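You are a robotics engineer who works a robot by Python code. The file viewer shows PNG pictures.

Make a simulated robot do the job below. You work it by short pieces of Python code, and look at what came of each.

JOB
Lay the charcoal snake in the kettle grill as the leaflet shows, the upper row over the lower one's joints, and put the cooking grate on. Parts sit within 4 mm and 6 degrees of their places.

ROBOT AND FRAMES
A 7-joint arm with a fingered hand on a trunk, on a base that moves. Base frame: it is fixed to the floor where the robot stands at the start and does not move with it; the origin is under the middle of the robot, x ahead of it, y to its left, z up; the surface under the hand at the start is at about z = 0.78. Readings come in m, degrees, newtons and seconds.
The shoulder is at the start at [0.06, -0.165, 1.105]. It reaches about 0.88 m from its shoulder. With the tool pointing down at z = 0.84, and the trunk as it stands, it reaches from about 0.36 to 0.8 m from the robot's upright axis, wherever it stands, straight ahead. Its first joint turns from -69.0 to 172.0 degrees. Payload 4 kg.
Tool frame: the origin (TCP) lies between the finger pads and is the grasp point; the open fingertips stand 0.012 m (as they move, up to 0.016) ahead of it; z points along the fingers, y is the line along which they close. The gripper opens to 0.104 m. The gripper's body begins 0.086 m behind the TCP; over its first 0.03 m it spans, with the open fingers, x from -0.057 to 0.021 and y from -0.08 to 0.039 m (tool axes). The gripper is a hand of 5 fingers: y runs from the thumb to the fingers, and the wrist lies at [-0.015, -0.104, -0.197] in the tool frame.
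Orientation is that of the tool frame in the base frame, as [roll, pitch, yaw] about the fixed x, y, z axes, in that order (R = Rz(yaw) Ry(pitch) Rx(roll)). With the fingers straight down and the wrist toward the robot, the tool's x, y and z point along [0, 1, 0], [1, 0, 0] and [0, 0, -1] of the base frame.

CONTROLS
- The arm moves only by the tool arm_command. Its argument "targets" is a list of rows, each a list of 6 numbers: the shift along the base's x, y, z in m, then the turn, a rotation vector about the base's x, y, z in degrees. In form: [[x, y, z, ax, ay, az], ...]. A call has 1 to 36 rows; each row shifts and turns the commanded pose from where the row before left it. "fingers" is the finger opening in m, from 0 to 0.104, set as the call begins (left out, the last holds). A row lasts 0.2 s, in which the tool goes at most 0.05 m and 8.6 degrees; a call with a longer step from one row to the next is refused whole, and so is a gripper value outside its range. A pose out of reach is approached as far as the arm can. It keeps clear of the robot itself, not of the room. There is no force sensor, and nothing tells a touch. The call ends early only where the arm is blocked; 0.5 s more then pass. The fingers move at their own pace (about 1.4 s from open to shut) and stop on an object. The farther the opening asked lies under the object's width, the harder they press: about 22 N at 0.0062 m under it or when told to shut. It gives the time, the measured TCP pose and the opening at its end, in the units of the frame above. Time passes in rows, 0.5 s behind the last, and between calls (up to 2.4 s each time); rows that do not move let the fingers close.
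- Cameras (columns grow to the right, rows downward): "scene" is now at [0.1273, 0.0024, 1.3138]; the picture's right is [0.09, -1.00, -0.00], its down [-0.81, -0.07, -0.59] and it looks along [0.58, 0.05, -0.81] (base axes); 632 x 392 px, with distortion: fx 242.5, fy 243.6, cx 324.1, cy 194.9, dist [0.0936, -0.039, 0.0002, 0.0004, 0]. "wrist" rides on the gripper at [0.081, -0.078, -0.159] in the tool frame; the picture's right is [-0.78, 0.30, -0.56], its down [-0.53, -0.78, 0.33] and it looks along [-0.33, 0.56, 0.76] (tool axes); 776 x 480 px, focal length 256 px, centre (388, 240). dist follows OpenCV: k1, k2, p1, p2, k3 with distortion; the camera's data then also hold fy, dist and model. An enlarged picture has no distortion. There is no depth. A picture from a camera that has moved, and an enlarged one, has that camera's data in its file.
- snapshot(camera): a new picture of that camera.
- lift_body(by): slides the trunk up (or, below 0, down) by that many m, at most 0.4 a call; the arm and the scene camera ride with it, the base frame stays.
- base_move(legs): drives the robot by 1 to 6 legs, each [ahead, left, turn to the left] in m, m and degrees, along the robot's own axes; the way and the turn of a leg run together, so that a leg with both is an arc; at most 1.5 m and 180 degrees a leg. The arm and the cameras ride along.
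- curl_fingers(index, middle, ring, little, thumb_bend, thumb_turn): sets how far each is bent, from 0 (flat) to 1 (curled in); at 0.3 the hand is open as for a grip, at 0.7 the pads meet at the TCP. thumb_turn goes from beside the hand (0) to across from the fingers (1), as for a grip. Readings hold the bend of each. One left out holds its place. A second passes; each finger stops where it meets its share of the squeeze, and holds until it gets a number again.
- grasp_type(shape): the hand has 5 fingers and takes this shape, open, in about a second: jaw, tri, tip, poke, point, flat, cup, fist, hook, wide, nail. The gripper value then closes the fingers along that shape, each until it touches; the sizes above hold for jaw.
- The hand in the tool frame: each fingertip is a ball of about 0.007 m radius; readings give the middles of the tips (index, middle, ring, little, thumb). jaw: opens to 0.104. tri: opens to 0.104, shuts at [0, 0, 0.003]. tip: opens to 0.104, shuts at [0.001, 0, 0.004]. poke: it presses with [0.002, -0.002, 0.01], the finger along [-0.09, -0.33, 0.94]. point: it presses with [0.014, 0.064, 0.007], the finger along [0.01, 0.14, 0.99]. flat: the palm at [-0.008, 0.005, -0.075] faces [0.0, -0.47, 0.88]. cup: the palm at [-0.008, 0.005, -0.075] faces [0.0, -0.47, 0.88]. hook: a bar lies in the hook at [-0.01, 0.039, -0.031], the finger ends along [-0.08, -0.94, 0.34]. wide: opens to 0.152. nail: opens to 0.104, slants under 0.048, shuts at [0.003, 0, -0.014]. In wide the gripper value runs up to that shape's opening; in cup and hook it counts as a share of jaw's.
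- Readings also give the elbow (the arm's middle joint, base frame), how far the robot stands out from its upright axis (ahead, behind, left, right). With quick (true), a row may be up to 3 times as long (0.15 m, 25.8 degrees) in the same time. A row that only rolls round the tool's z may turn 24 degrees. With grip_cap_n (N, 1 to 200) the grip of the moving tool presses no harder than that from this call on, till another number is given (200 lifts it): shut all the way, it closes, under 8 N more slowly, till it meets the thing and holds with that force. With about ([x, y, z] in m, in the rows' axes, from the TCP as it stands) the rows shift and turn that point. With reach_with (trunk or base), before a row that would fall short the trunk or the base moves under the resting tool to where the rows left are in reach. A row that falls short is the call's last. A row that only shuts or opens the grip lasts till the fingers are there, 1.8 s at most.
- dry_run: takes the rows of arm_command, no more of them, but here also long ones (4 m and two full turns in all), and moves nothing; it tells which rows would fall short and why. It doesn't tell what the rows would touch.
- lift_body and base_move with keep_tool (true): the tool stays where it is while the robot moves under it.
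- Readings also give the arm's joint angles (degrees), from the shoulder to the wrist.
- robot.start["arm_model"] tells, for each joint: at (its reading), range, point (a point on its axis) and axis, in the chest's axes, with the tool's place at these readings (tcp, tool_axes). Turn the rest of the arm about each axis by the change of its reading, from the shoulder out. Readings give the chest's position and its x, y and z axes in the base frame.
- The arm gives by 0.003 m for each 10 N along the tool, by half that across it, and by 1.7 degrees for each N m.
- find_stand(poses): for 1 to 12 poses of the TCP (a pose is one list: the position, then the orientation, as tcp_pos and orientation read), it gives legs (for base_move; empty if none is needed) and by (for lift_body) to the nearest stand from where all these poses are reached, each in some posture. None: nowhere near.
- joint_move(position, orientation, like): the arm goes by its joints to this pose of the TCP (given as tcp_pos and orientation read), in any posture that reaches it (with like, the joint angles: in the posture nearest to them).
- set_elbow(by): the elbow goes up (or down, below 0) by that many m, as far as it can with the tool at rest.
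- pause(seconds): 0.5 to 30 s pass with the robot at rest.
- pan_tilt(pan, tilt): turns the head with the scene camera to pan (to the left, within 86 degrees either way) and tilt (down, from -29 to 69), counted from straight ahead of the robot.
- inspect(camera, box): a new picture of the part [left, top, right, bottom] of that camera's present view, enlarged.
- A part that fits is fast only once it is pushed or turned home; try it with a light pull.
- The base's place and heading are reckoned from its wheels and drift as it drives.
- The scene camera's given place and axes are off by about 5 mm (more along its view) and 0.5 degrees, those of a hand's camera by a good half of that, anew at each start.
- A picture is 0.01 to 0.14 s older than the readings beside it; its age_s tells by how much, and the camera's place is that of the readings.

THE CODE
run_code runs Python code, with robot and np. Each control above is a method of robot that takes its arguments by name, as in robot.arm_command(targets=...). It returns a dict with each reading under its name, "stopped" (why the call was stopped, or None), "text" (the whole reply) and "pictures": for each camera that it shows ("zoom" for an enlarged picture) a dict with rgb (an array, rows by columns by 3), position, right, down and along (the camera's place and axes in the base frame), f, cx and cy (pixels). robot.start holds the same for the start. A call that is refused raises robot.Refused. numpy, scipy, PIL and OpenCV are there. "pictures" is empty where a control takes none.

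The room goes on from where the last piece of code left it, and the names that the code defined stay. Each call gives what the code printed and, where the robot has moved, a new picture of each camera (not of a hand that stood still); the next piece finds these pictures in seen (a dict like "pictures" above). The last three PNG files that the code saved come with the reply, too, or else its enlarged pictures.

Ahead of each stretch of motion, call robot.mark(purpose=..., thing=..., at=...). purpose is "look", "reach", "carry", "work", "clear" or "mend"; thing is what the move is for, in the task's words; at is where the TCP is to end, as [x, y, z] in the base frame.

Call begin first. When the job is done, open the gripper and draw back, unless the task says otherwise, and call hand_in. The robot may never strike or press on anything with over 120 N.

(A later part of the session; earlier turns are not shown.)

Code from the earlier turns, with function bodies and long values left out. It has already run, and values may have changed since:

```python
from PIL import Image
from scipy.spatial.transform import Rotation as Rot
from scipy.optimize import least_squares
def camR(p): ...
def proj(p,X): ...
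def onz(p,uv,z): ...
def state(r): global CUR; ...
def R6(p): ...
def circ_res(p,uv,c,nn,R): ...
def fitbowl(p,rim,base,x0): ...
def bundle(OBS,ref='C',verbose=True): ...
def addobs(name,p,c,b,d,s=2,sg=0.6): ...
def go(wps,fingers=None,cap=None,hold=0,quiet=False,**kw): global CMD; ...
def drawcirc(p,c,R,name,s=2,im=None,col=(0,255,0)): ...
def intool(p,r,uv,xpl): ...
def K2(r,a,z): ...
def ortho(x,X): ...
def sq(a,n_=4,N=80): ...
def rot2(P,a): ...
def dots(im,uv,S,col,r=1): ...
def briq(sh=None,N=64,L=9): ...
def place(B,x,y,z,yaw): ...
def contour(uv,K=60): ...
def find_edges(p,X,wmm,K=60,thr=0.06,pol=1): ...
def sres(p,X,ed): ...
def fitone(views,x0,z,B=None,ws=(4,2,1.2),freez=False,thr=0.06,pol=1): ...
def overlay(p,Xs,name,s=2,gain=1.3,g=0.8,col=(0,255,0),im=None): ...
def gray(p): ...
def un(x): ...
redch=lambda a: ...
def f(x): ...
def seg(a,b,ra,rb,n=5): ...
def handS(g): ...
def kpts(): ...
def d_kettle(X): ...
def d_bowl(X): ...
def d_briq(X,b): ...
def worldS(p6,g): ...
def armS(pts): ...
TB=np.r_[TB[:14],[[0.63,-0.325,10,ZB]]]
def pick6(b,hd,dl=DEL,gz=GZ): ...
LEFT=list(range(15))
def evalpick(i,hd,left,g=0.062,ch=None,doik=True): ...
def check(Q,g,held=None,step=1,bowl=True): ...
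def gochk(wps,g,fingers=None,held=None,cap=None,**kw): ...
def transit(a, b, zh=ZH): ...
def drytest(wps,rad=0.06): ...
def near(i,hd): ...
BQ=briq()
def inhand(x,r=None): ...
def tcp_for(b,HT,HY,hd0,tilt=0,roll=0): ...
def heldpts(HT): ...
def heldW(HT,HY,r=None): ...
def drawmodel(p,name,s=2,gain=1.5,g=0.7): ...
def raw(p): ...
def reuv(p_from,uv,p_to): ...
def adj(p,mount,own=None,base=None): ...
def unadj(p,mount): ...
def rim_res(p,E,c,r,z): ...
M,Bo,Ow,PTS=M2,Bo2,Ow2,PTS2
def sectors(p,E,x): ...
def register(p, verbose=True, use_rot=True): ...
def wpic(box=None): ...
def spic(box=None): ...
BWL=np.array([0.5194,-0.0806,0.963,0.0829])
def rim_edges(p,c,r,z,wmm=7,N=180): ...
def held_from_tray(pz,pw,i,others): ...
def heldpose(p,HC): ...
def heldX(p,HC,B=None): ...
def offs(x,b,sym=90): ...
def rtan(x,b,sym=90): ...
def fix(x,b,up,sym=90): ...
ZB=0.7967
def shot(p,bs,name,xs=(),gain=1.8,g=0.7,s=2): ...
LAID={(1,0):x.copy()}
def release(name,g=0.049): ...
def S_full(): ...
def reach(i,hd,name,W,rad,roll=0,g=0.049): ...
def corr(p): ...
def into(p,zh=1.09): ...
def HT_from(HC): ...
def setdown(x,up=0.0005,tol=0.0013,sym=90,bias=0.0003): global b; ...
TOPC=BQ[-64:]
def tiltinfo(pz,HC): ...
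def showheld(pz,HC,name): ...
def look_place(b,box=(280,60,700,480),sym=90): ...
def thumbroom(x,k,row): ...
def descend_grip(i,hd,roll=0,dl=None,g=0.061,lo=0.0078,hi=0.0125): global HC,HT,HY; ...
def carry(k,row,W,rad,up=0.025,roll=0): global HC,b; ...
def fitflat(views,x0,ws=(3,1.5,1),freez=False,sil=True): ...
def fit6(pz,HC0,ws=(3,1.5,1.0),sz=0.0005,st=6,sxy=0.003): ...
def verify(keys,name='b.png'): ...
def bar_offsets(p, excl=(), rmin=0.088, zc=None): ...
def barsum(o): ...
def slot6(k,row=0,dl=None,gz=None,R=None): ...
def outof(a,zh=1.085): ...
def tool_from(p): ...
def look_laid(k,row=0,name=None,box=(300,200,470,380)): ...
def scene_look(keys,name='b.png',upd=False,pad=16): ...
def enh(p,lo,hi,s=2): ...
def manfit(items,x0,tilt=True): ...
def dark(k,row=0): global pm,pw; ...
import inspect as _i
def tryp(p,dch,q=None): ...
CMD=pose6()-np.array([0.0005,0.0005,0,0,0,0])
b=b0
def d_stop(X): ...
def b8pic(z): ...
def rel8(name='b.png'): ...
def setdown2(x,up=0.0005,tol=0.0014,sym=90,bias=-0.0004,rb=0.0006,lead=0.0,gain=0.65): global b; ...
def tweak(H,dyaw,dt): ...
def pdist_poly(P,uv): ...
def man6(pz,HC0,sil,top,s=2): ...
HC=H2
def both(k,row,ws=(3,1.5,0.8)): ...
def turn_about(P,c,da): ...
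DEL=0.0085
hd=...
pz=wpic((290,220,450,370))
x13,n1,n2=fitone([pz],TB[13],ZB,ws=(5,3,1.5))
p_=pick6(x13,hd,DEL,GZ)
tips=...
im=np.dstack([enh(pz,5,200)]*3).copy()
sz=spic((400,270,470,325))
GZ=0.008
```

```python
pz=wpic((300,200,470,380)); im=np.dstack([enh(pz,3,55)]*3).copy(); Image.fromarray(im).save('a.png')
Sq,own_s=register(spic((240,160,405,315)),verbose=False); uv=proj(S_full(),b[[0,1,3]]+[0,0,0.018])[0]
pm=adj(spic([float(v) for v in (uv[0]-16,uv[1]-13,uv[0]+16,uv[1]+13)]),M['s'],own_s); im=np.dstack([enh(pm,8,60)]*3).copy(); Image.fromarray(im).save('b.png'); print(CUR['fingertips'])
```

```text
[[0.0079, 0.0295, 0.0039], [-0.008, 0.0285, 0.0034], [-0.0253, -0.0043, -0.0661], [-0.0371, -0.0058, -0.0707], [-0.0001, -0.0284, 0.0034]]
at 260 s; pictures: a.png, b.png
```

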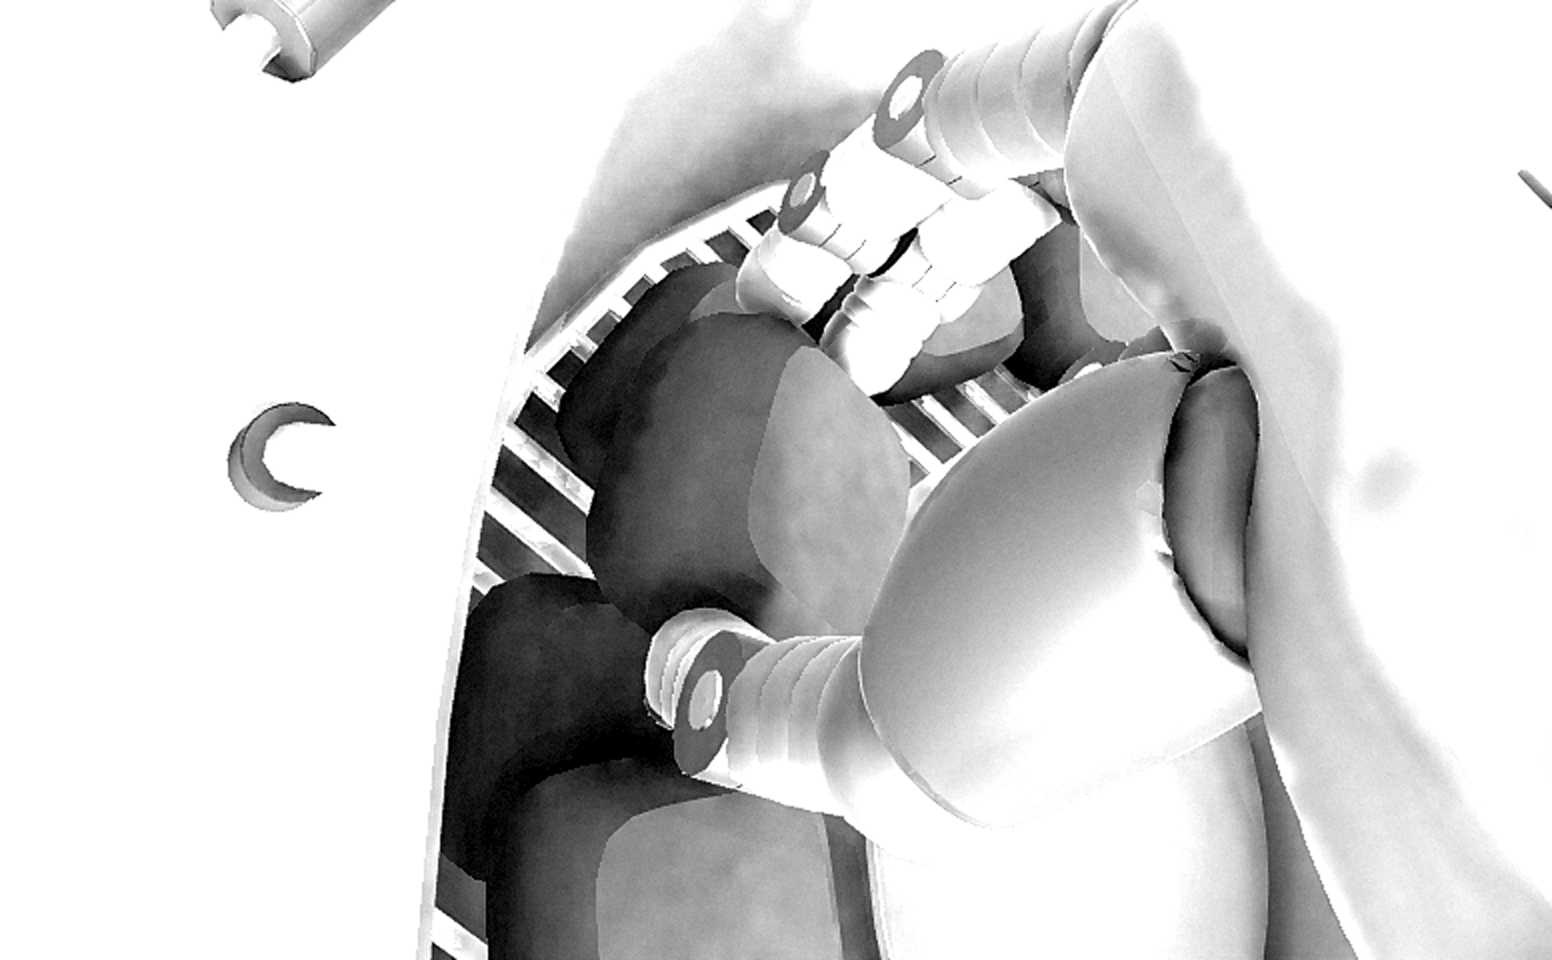

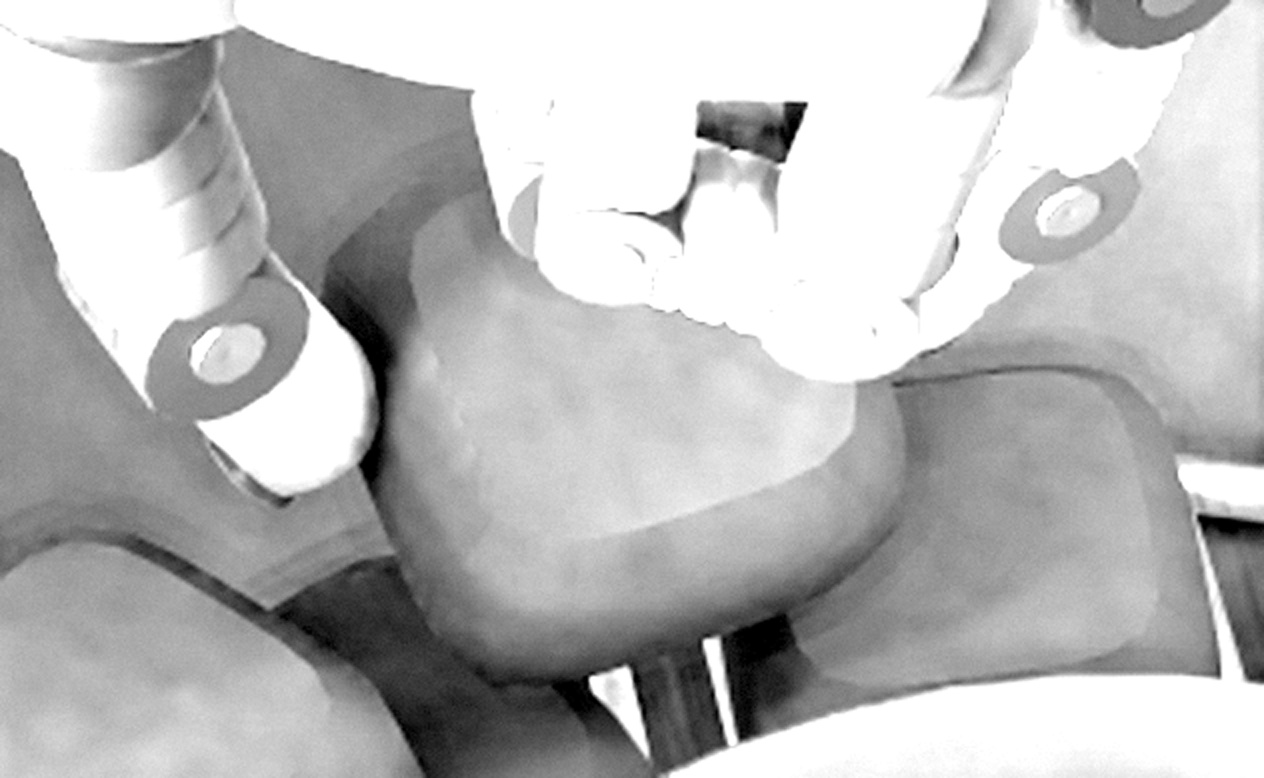

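```python
q_,own=register(wpic((280,60,700,480)),verbose=False); pzr=adj(wpic((300,200,470,380)),M['w'],own)
def man6b(views,Rb,t):
    def f(x):
        R_=Rot.from_rotvec(x[3:]).as_matrix()@Rb; t_=t+x[:3]; e=[]
        for p,sil,top,sg in views:
            e+=[pdist_poly(np.array(sil,float)/2,proj(p,BQ@R_.T+t_))/sg,pdist_poly(np.array(top,float)/2,proj(p,TOPC@R_.T+t_))/sg]
        return np.r_[np.concatenate(e),x[:3]/0.01]
    s_=least_squares(f,np.zeros(6),x_scale=[.001]*3+[.02]*3); x=s_.x; print(np.round(s_.fun,1))
    return Rot.from_rotvec(x[3:]).as_matrix()@Rb,t+x[:3]
_,Rb,t=heldpose(pzr,HC)
vw_=(pzr,[(588,520),(590,565),(600,592),(622,615),(650,636),(596,480),(690,324),(725,313),(770,314),(800,327),(850,378),(880,406),(900,436),(909,465),(907,515)],[(808,346),(793,355),(775,395),(760,450),(749,505),(752,540),(765,568),(850,378),(900,436),(908,490)],1.0)
vs_=(pm,[(328,268),(350,232),(400,195),(362,470),(400,570),(432,632),(480,676),(540,682),(625,666),(712,636),(790,612),(850,575),(892,528),(906,465),(893,390)],[(412,250),(425,220),(414,290),(856,400),(850,436),(820,466),(740,498),(640,528),(580,540)],3.0)
Rb,t=man6b([vw_,vs_],Rb,t); C=camR(pzr); HC=(C@Rb,C@(t-pzr['position'])); tiltinfo(pzr,HC); q_,own,x=look_place(b)
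print('centre - place',np.round(rot2(t[:2]-b[:2],-b[2])*1e3,1),round((t[2]-b[3])*1e3,1))
for p,n,lo,hi in ((pzr,'a.png',3,55),(pm,'b.png',8,60)):
    X=BQ@Rb.T+t; im=np.dstack([enh(p,lo,hi)]*3).copy(); dots(im,contour(proj(p,X),48)[0],2,(0,255,0),2); dots(im,proj(p,X[-64::2]),2,(0,255,0),2); Image.fromarray(im).save(n)
```

```text
[-0.3 -0.   1.7  2.4  2.6  0.6 -0.5  0.9  1.3  1.4 -0.4  0.6 -0.2  0.3  1.3  0.3 -0.6 -0.1 -0.1 -0.1 -0.   0.6 -0.2 -0.2 -0.  -0.2 -0.1 -0.2 -1.4 -0.7 -0.4
 -0.4 -1.2 -0.6 -0.5  0.3  0.3  0.9  0.5  0.4 -0.5  0.3 -1.1  0.7  1.   0.7  0.1 -0.5 -0.5 -0.1 -0.3 -0.6]
top leans: ahead 4.5 deg, outward -18.5 deg in hand [-5.4  1.8 15.7]
held - place: radial 7.3, along snake -2.9, yaw 3.3, z 8.9 | reg [0.4 0.8 0.5]
centre - place [2.5 1.6] 14.5
at 260 s; pictures: a.png, b.png
```

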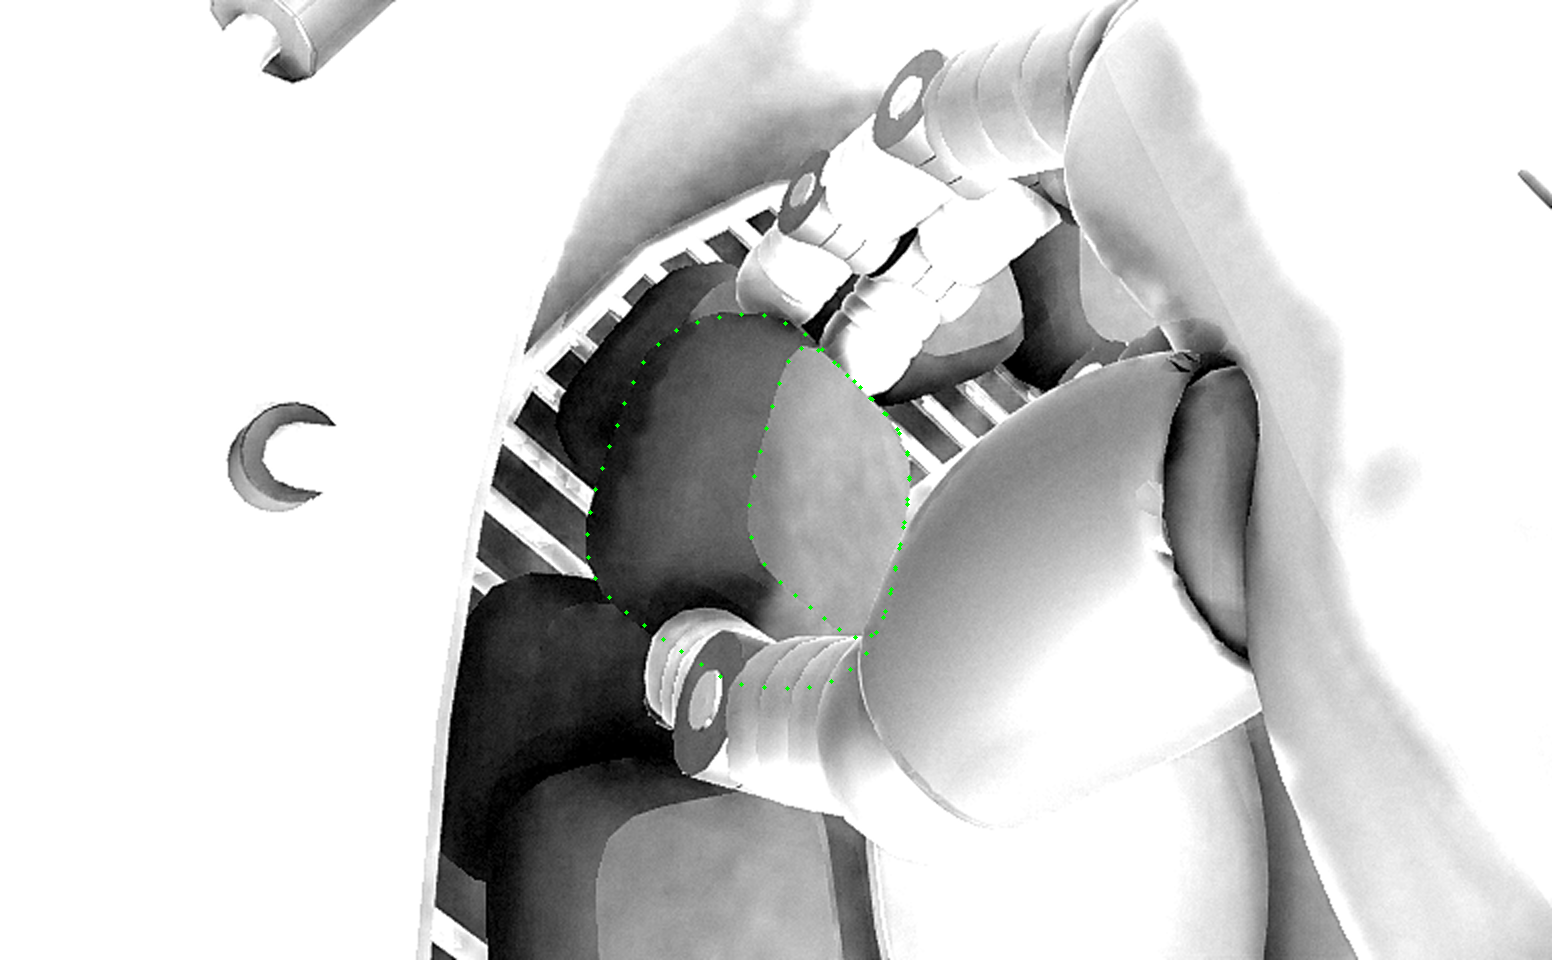

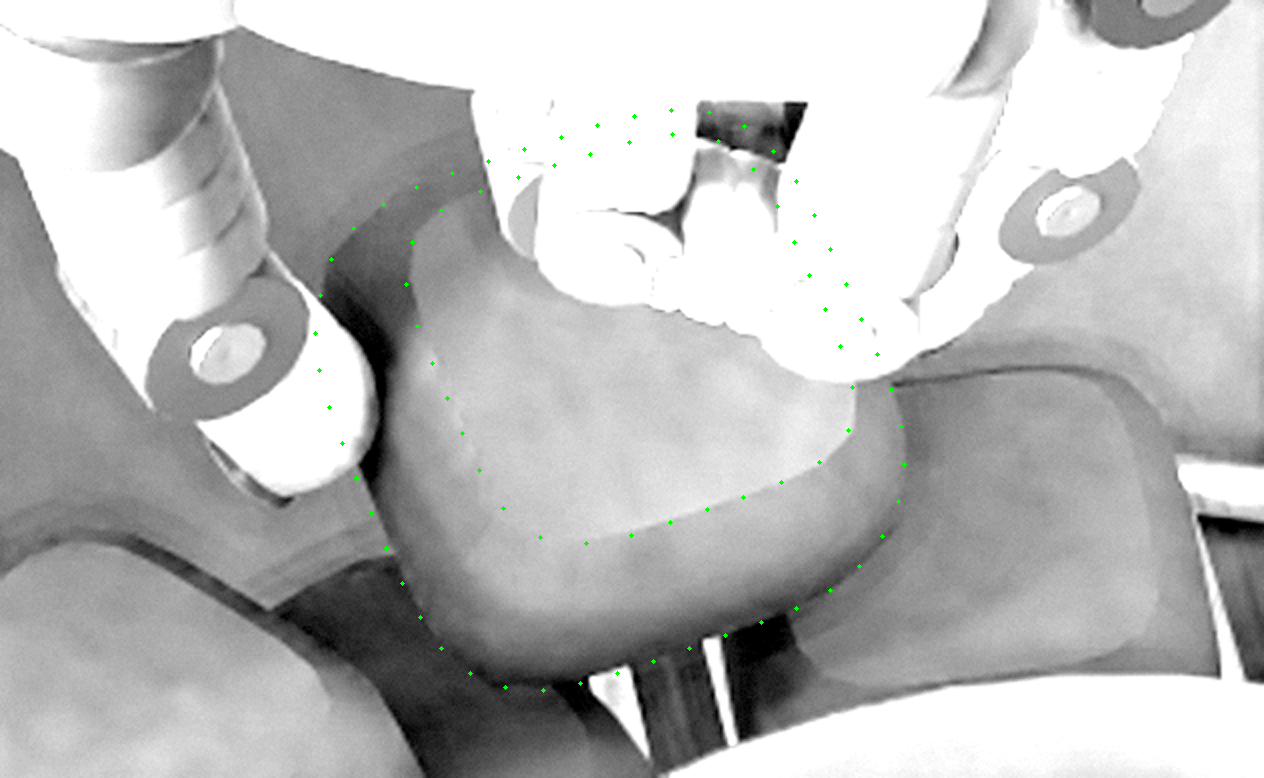

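```python
td=np.r_[rot2(np.array([0,-1.]),b[2]),0,0,0,0]; rd=np.r_[rot2(np.array([1.,0]),b[2]),0,0,0,0]
mv=-0.0066*rd+0.0024*td+[0,0,-0.0085,-2.5,0,0]
Xn=BQ@Rb.T+t+mv[:3]; print('bowl',(np.hypot(np.hypot(Xn[:,0]-BWL[0],Xn[:,1]-BWL[1])-0.083,np.maximum(Xn[:,2]-0.963,0))).min(),'U3',d_briq(Xn,LAID[3,1]).min())
go([CMD+mv*[0.85,0.85,0.35,1,0,0],CMD+mv],rad=0.002,v=0.004,w=3,v0=0.003,v1=0.003)
def auto6(H,name='a.png',ws=(3,1.5,1),sz=0.0015):
    q_,own=register(wpic((280,60,700,480)),verbose=False); pzr=adj(wpic((300,200,470,380)),M['w'],own)
    H=fit6(pzr,H,ws=ws,sz=sz); tiltinfo(pzr,H); _,Rb,t=heldpose(pzr,H); print('centre - place',np.round(rot2(t[:2]-b[:2],-b[2])*[1e3,-1e3],1),round((t[2]-b[3])*1e3,1))
    X=BQ@Rb.T+t; im=np.dstack([enh(pzr,3,55)]*3).copy(); dots(im,contour(proj(pzr,X),48)[0],2,(0,255,0),2); dots(im,proj(pzr,X[-64::2]),2,(0,255,0),2); Image.fromarray(im[150:850,400:1150]).save(name)
    Sq,own_s=register(spic((240,160,405,315)),verbose=False); uv=proj(S_full(),b[[0,1,3]])[0]
    pm=adj(spic([float(v) for v in (uv[0]-16,uv[1]-14,uv[0]+16,uv[1]+12)]),M['s'],own_s); im=np.dstack([enh(pm,8,60)]*3).copy(); dots(im,contour(proj(pm,X),48)[0],2,(255,0,0),2); dots(im,proj(pm,X[-64::2]),2,(255,0,0),2)
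    X=place(BQ,*b[[0,1,3,2]]); dots(im,proj(pm,X[-64::2]),2,(0,255,0),2); Image.fromarray(im).save('b.png')
    return H
HC=auto6(HC); q_,own,x=look_place(b)
```

```text
bowl 0.0031641973056906214 U3 0.008281742010443663
at [  0.6278  -0.0439   0.9785 -71.5      0.2      0.    ] err mm [-0.9  0.  -0.2] [-0.   0.2  0. ] gap 0.0422 q [97.5, -0.7, -122.2, 78.3, -95.5, 91.8, -31.0] elb [0.4739, -0.2081, 1.3306] t 261.4
fit6 shift [0.3 0.2 0.5] turn [-0.5  0.2 -0. ] n 53 86
top leans: ahead 4.2 deg, outward -18.2 deg in hand [-5.   1.7 15.2]
centre - place [-3.5  1.7] 6.4
held - place: radial 1.3, along snake 0.6, yaw 1.1, z 1.0 | reg [ 1.2  1.3 -0.4]
at 261 s; pictures: scene, wrist, a.png, b.png
```

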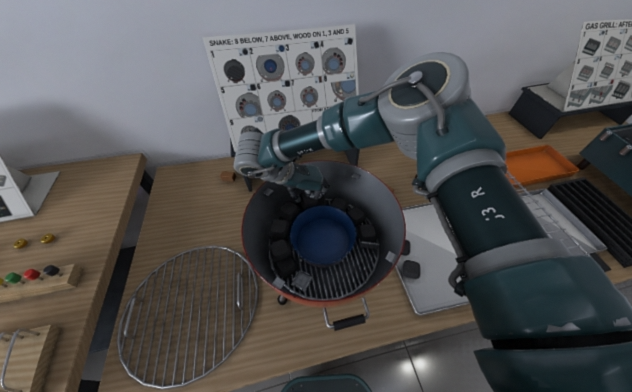

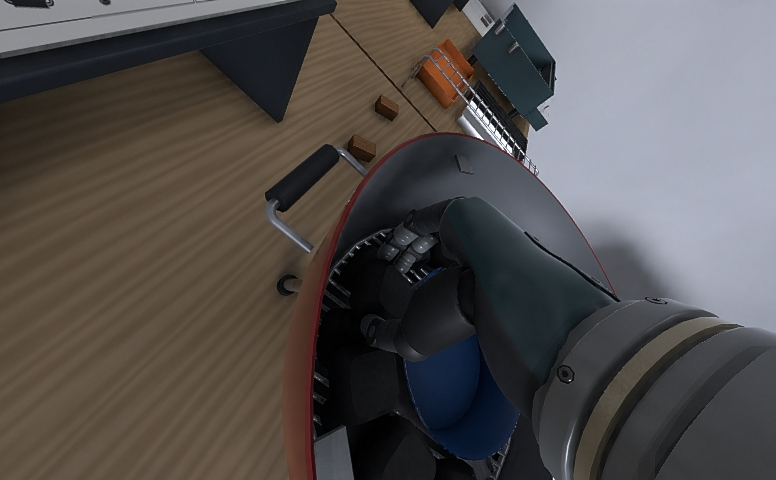

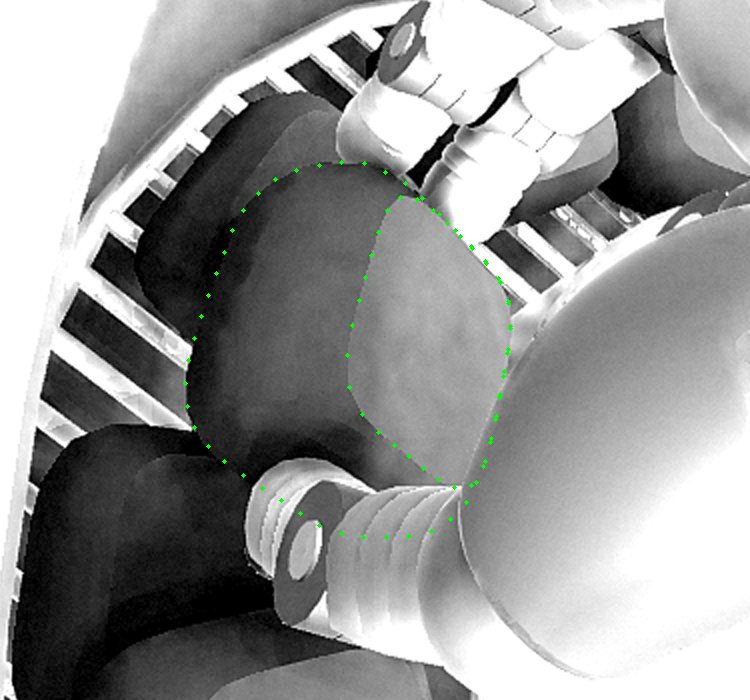

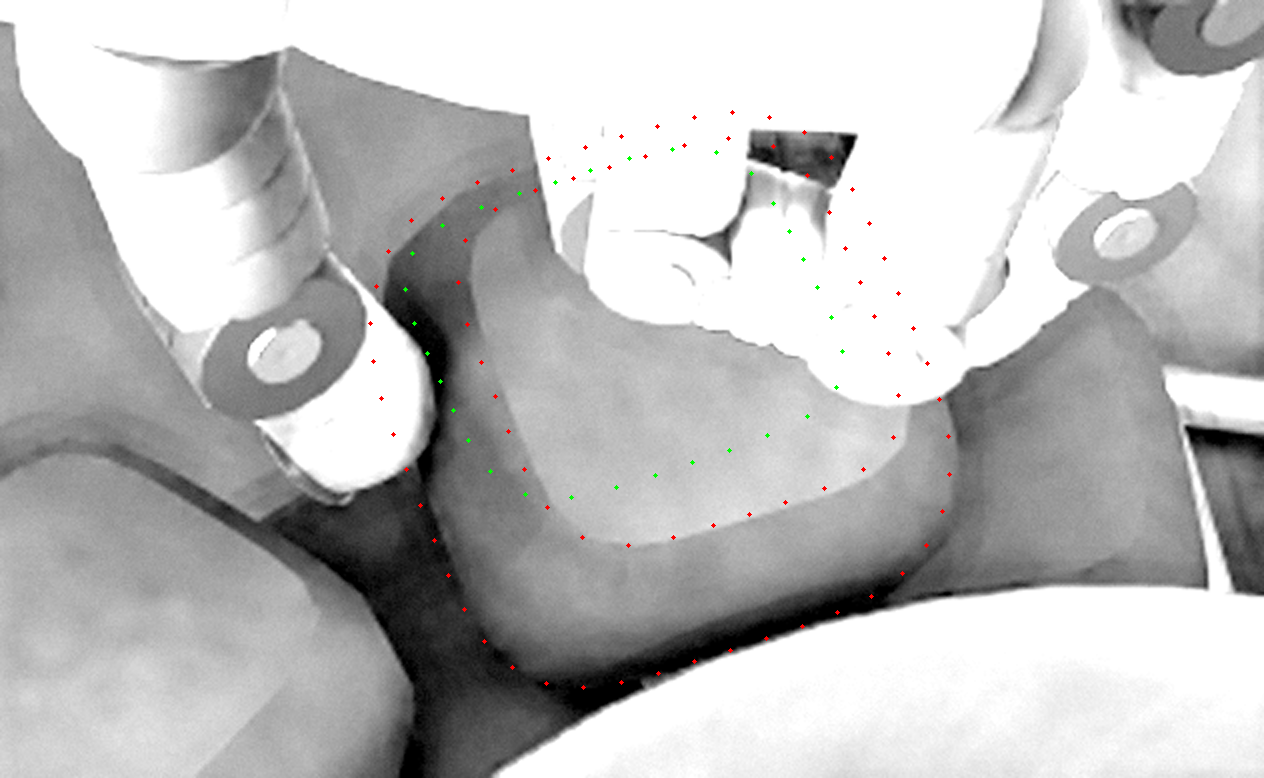

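```python
p1=CMD-0.001*rd-0.0012*td+[0,0,-0.0012,-0.5,0,0]; p2=p1+0.0055*rd-0.0008*td+[0,0,-0.005,0,0,0]
go([p1,p2],rad=0.0005,v=0.003,v0=0.003,v1=0.002)
def rolled(H,ang,dz=0):
    p=wpic((300,200,470,380)); _,Rb,t=heldpose(p,H); ax=-td[:3]; Rr=Rot.from_rotvec(np.radians(ang)*ax).as_matrix(); tp,_=tool_from(p); piv=tp-[0,0,0.004]; C=camR(p)
    return (C@Rr@Rb,C@(piv+Rr@(t-piv)+[0,0,dz]-p['position']))
H1=rolled(HC,10,0.001); tiltinfo(wpic((300,200,470,380)),H1)
HC=auto6(H1,ws=(4,2,1)); q_,own,x=look_place(b)
```

```text
at [  0.6329  -0.0408   0.9742 -71.9995   0.3     -0.1   ] err mm [ 0.6 -0.3  1.7] [-0.   0.3 -0.1] gap 0.0411 q [96.6, -1.6, -122.4, 76.0, -95.4, 91.9, -31.6] elb [0.475, -0.207, 1.3233] t 262.5
top leans: ahead 3.9 deg, outward -8.5 deg in hand [-6.9  1.7 13.1]
fit6 shift [ 0.6  0.7 -0.4] turn [-0.   3.9  1.5] n 44 79
top leans: ahead 5.2 deg, outward -4.7 deg in hand [-6.2  1.2 13.5]
centre - place [ 0.5 -0.5] 3.9
held - place: radial 1.8, along snake -1.8, yaw 1.2, z 1.3 | reg [1.8 0.1 1.7]
at 263 s; pictures: scene, wrist, a.png, b.png
```

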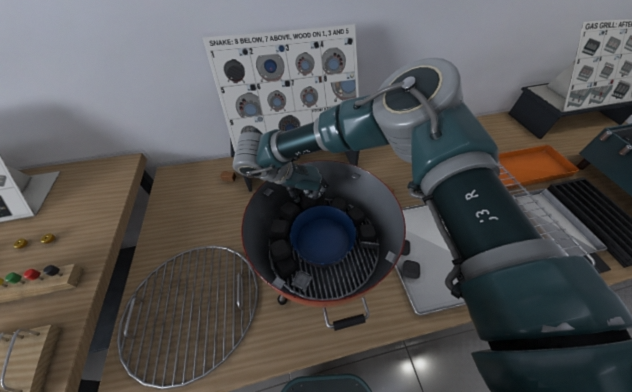

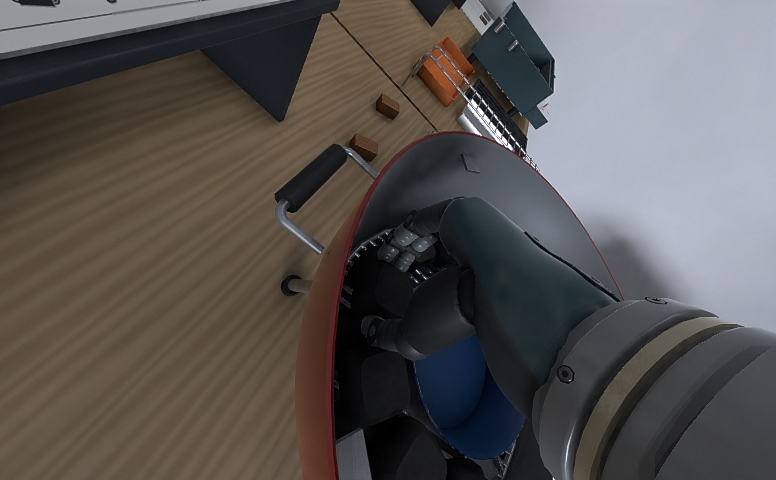

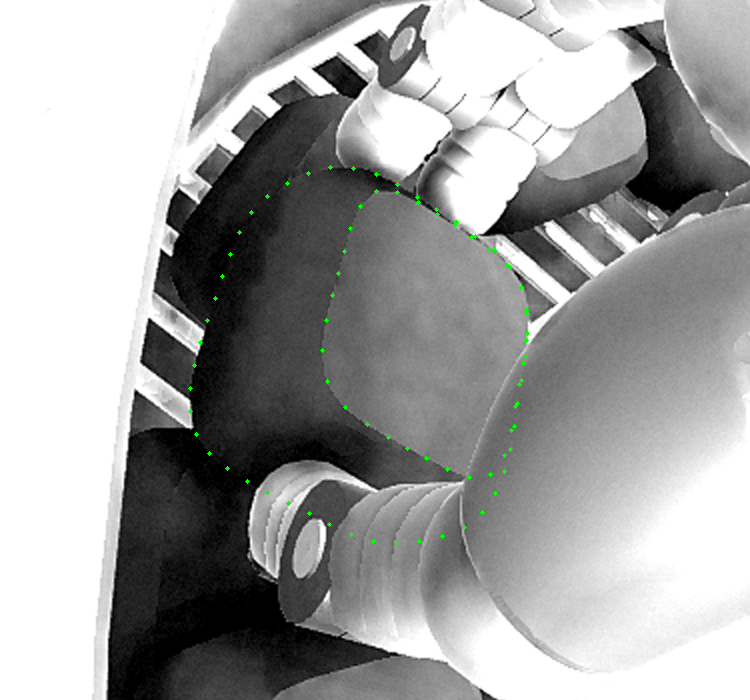

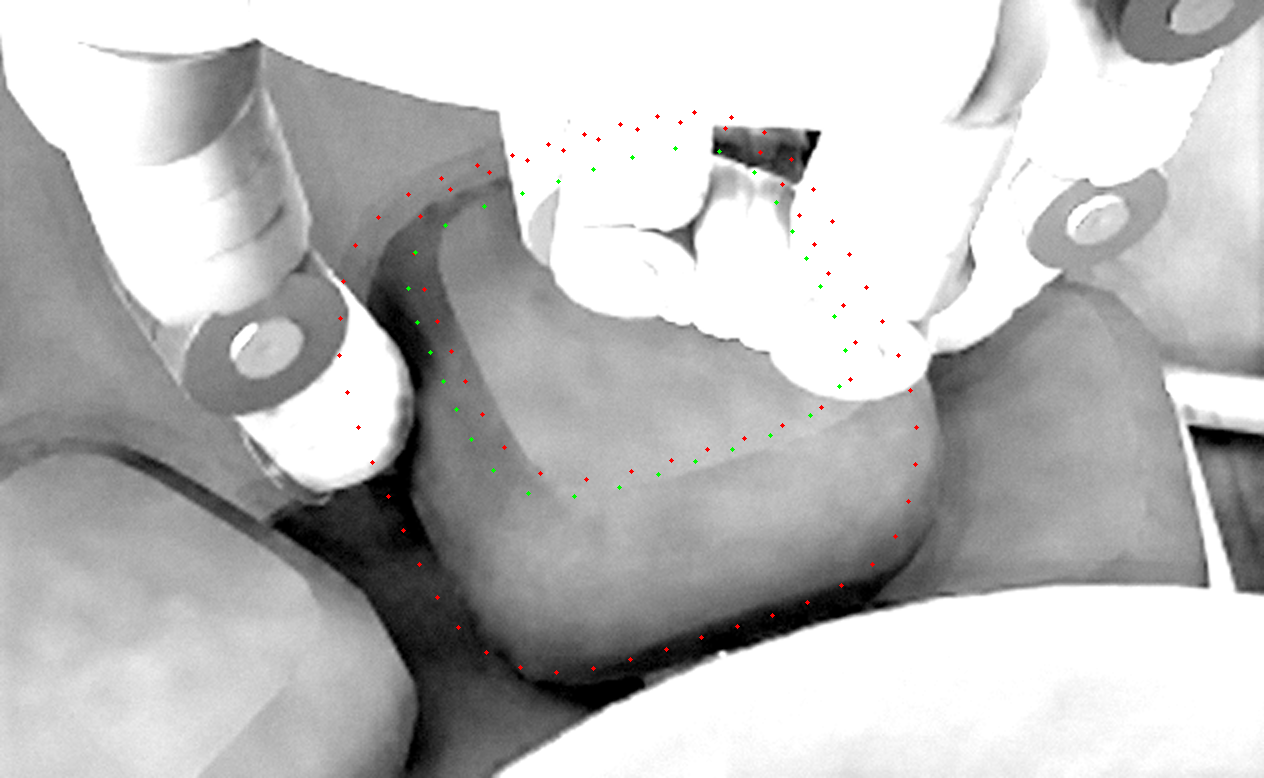

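```python
release('briquette 4 of the upper row',0.049)
LAID[4,1]=b.copy(); vs,vw=both(4,1,ws=(4,2,1))
```

```text
released 0.0495 [[0.0074, 0.0322, 0.0037], [-0.0077, 0.0314, 0.0021], [-0.0004, -0.0321, 0.0033]]
head  radial -0.9, along snake -0.1, yaw 0.6, z -0.0
wrist radial -0.5, along snake -0.8, yaw 1.1, z 0.0 | in tool [-6.3  1.2 14.8]
at 264 s; pictures: scene, wrist, a.png, b.png
```

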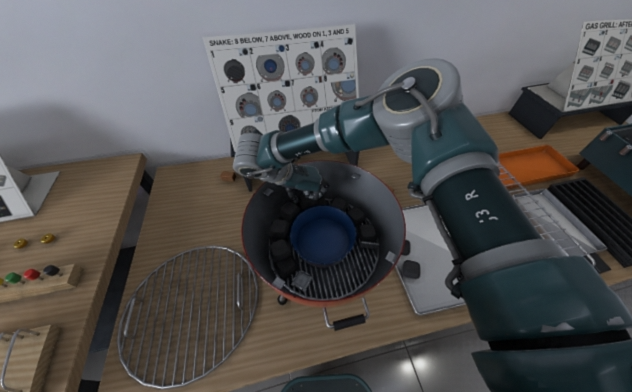

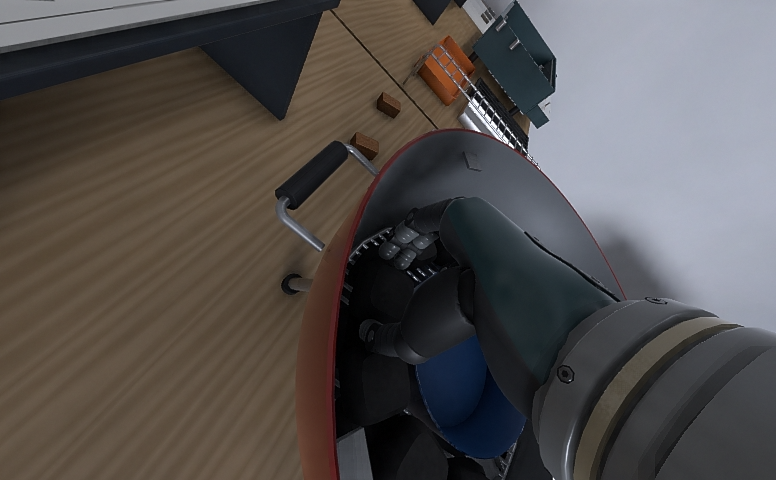

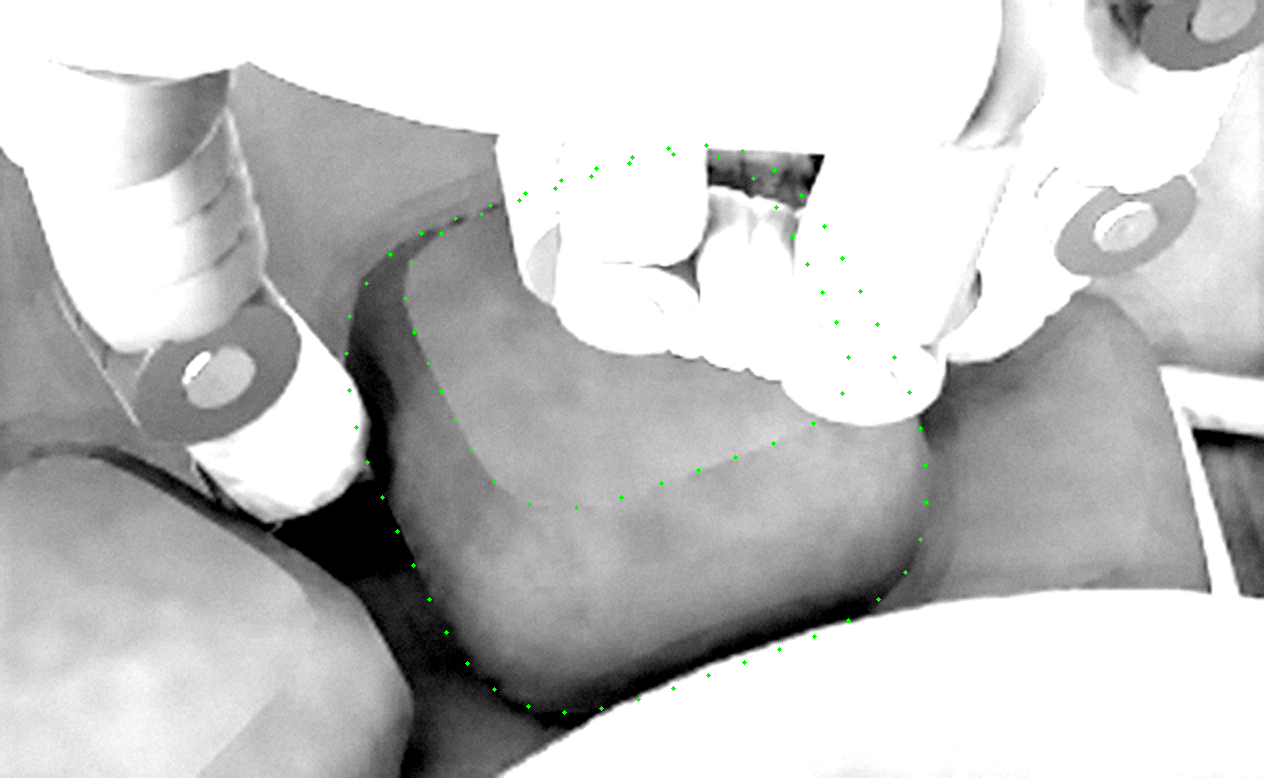

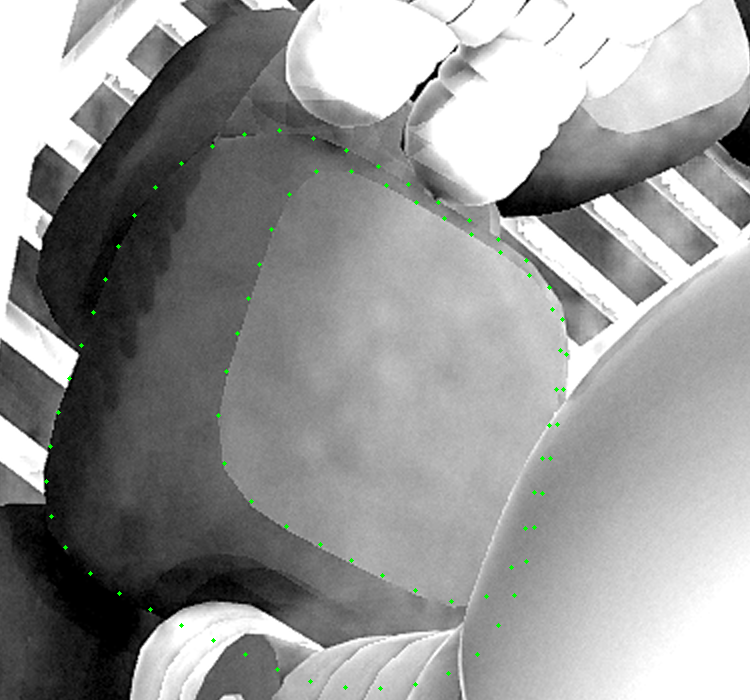

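```python
LAID[4,1]=vs.copy()
src=_i.getsource(descend_grip).replace('0.0055<-tw[2]<0.0098','0.005<-tw[2]<0.0087'); SRC_DG=src; exec(src)
GZ=0.0072; DEL=0.0085
print(np.round(np.array(evalpick(9,near(9,-197),LEFT))*1e3))
hd=reach(9,-197,'briquette 5 of the upper row',lambda a,p:outof(a,1.10)+[[0.56,-0.26,1.10,-140,0,0],np.r_[p[:2]+[0.0,-0.035],1.05,p[3]+3,0,0],np.r_[p[:2]+[0,-0.008],0.92,p[3],0,0]],[0.006,0.03,0.05,0.1,0.08,0.05])
verify([(3,1),(4,1)])
```

```text
[ 7. 19.]
rows 24 ik 0 hand 26 arm 52 held 1000 bowl 26 | every row is in reach | q [  77.   51. -117.   81.  -65.   80.   37.]
at [   0.4726   -0.3471    0.8436 -196.6993    0.2      -0.2   ] err mm [ 0.2 -0.  -1.1] [ 0.   0.2 -0.2] gap 0.0498 q [83.0, 49.7, -124.9, 82.5, -61.1, 76.9, 37.0] elb [0.3627, -0.4754, 1.253] t 269.0
(3, 1) radial 0.7, along snake 0.3, yaw 0.1, z 0.0
(4, 1) radial -0.7, along snake -0.1, yaw 0.9, z 0.0
at 269 s; pictures: scene, wrist, b.png
```

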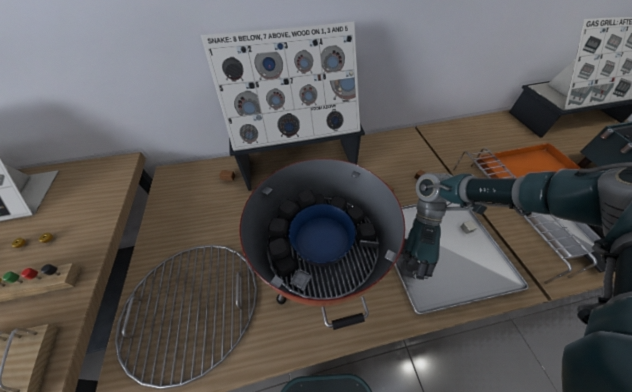

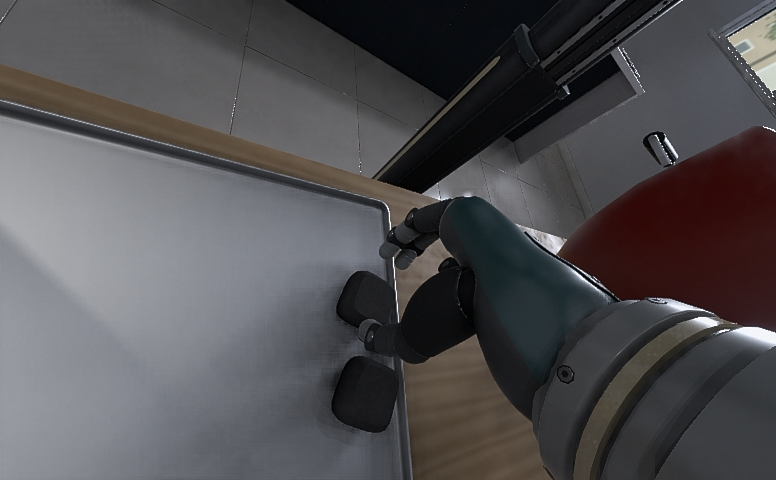

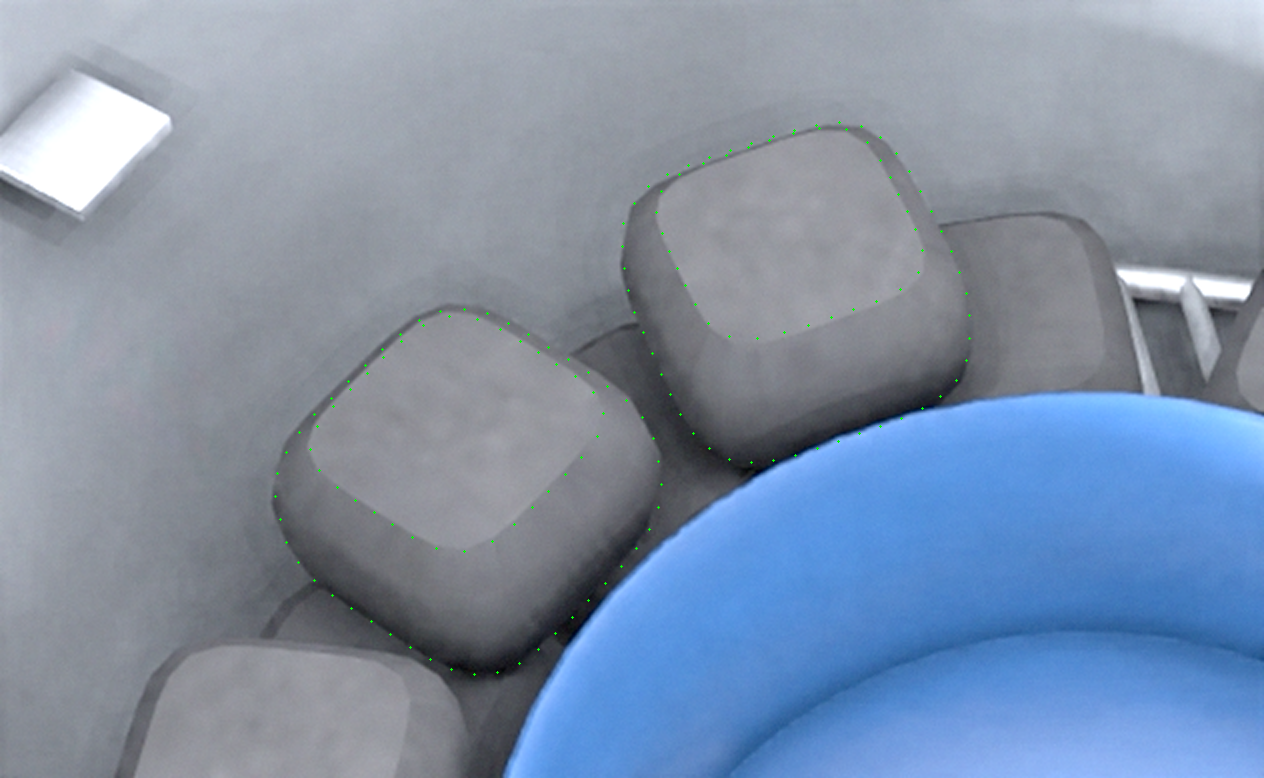

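```python
def tipcheck(i,hd,g):
    pz=wpic((290,220,450,370)); xi,n1,n2=fitone([pz],TB[i],ZB,ws=(5,3,1.5)); print(xi,TB[i])
    p_=pick6(xi,hd,DEL,GZ); a_=np.linspace(0,2*np.pi,16); im=np.dstack([enh(pz,5,160)]*3).copy()
    for c in ([0.0085,g/2+0.0065],[-0.0095,g/2+0.0065],[0,-g/2-0.009]):
        P=np.c_[c[0]+0.005*np.cos(a_),c[1]+0.005*np.sin(a_),0*a_]@R6(p_).T+p_[:3]; P[:,2]=0.792; dots(im,proj(pz,P),2,(255,0,0),2)
    Image.fromarray(im).save('a.png')
tipcheck(9,hd,0.057)
```

```text
[  0.475   -0.3375 -17.1917   0.7967] [  0.4758  -0.3382 -16.7088   0.7967]
at 269 s; pictures: a.png
```

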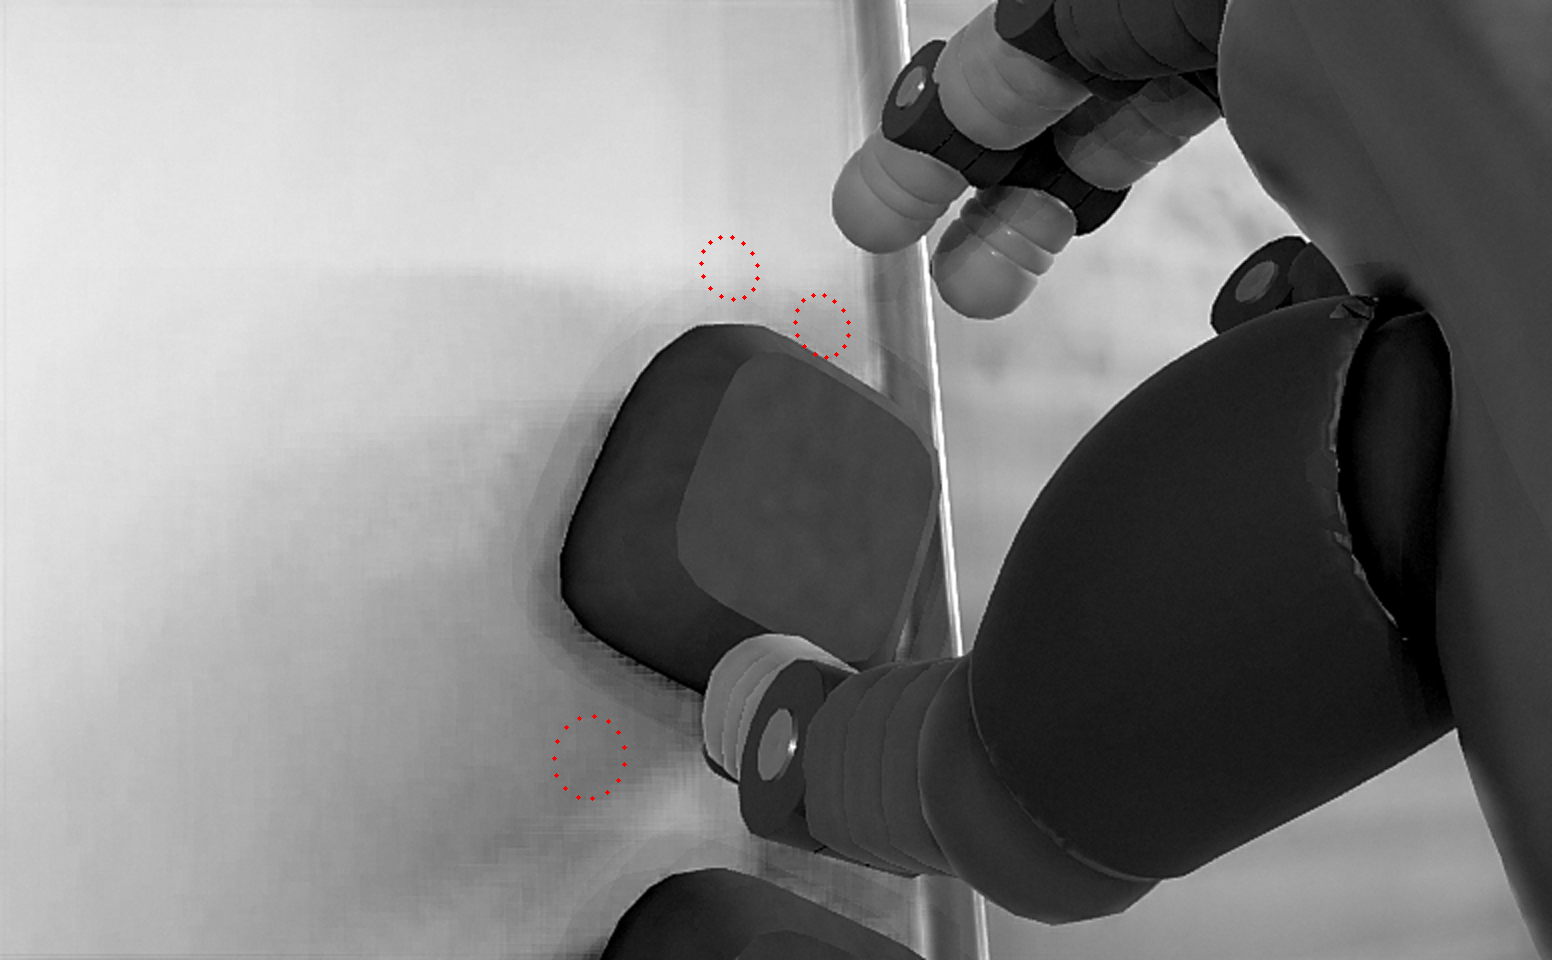

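```python
descend_grip(9,hd,g=0.058,lo=0.0065,hi=0.0102)
x=carry(5,1,lambda a,p:[np.r_[a[:2]+[0,-0.008],0.92,a[3],0,0],np.r_[a[:2]+[0.0,-0.03],1.07,a[3]+5,0,0],[0.57,-0.23,1.10,-135,0,0]]+into(p,1.10),[0.05,0.08,0.10,0.06,0.03],up=0.02)
```

```text
dz [0.2] fit 41 52 [-0.8  0.7 -0.   0.2]
at [   0.4724   -0.3463    0.8037 -196.699     0.3      -0.2   ] err mm [ 0.6 -0.2 -1.4] [ 0.   0.3 -0.2] gap 0.0559 q [76.0, 45.7, -124.2, 75.1, -60.8, 73.6, 33.3] elb [0.3735, -0.4593, 1.2287] t 270.0
  dz [-0.8] fit 33 39 [-0.   1.2 -0.4 -0.8]
 before closing: outward 10.0 ahead 1.6 below 6.8
gap 0.0436 [[0.0093, 0.0284, 0.0039], [-0.0083, 0.0305, 0.0034], [-0.0002, -0.0293, 0.0024]]
fit6 shift [0.2 0.2 0.1] turn [-0.8 -0.7 -0.6] n 49 77
top leans: ahead 0.9 deg, outward -0.6 deg in hand [-10.2   1.4   6.7]
in hand [-10.2   1.4   6.7] -1.1
rows 22 ik 0 hand 15 arm 53 held 28 bowl 35 | every row is in reach | q [  94.    4. -120.   67.  -87.   99.  -21.]
at [  0.643   -0.1019   0.9832 -99.5005   0.3      0.1   ] err mm [-0.2  1.4 -1.5] [-0.4  0.3  0.1] gap 0.0432 q [95.5, 2.8, -122.4, 67.7, -84.7, 98.0, -19.7] elb [0.4741, -0.2287, 1.3195] t 276.2
0.0432 [0.0787, -0.0651, 1.299]
fit6 shift [-0.  -0.1  0.1] turn [-1.2  0.3  0.7] n 37 73
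top leans: ahead -0.3 deg, outward -0.9 deg in hand [-10.3   1.5   6.6]
held - place: radial 2.5, along snake -2.1, yaw 0.5, z 19.9 | reg [ 1.4  0.9 -0.5]
thumb room -0.1 kettle 18.6 bowl 28.1
neighbour by hand camera: radial -0.1, along snake -1.8, yaw 0.6, z 0.0
at 276 s; pictures: scene, wrist, c.png, a.png, b.png
```

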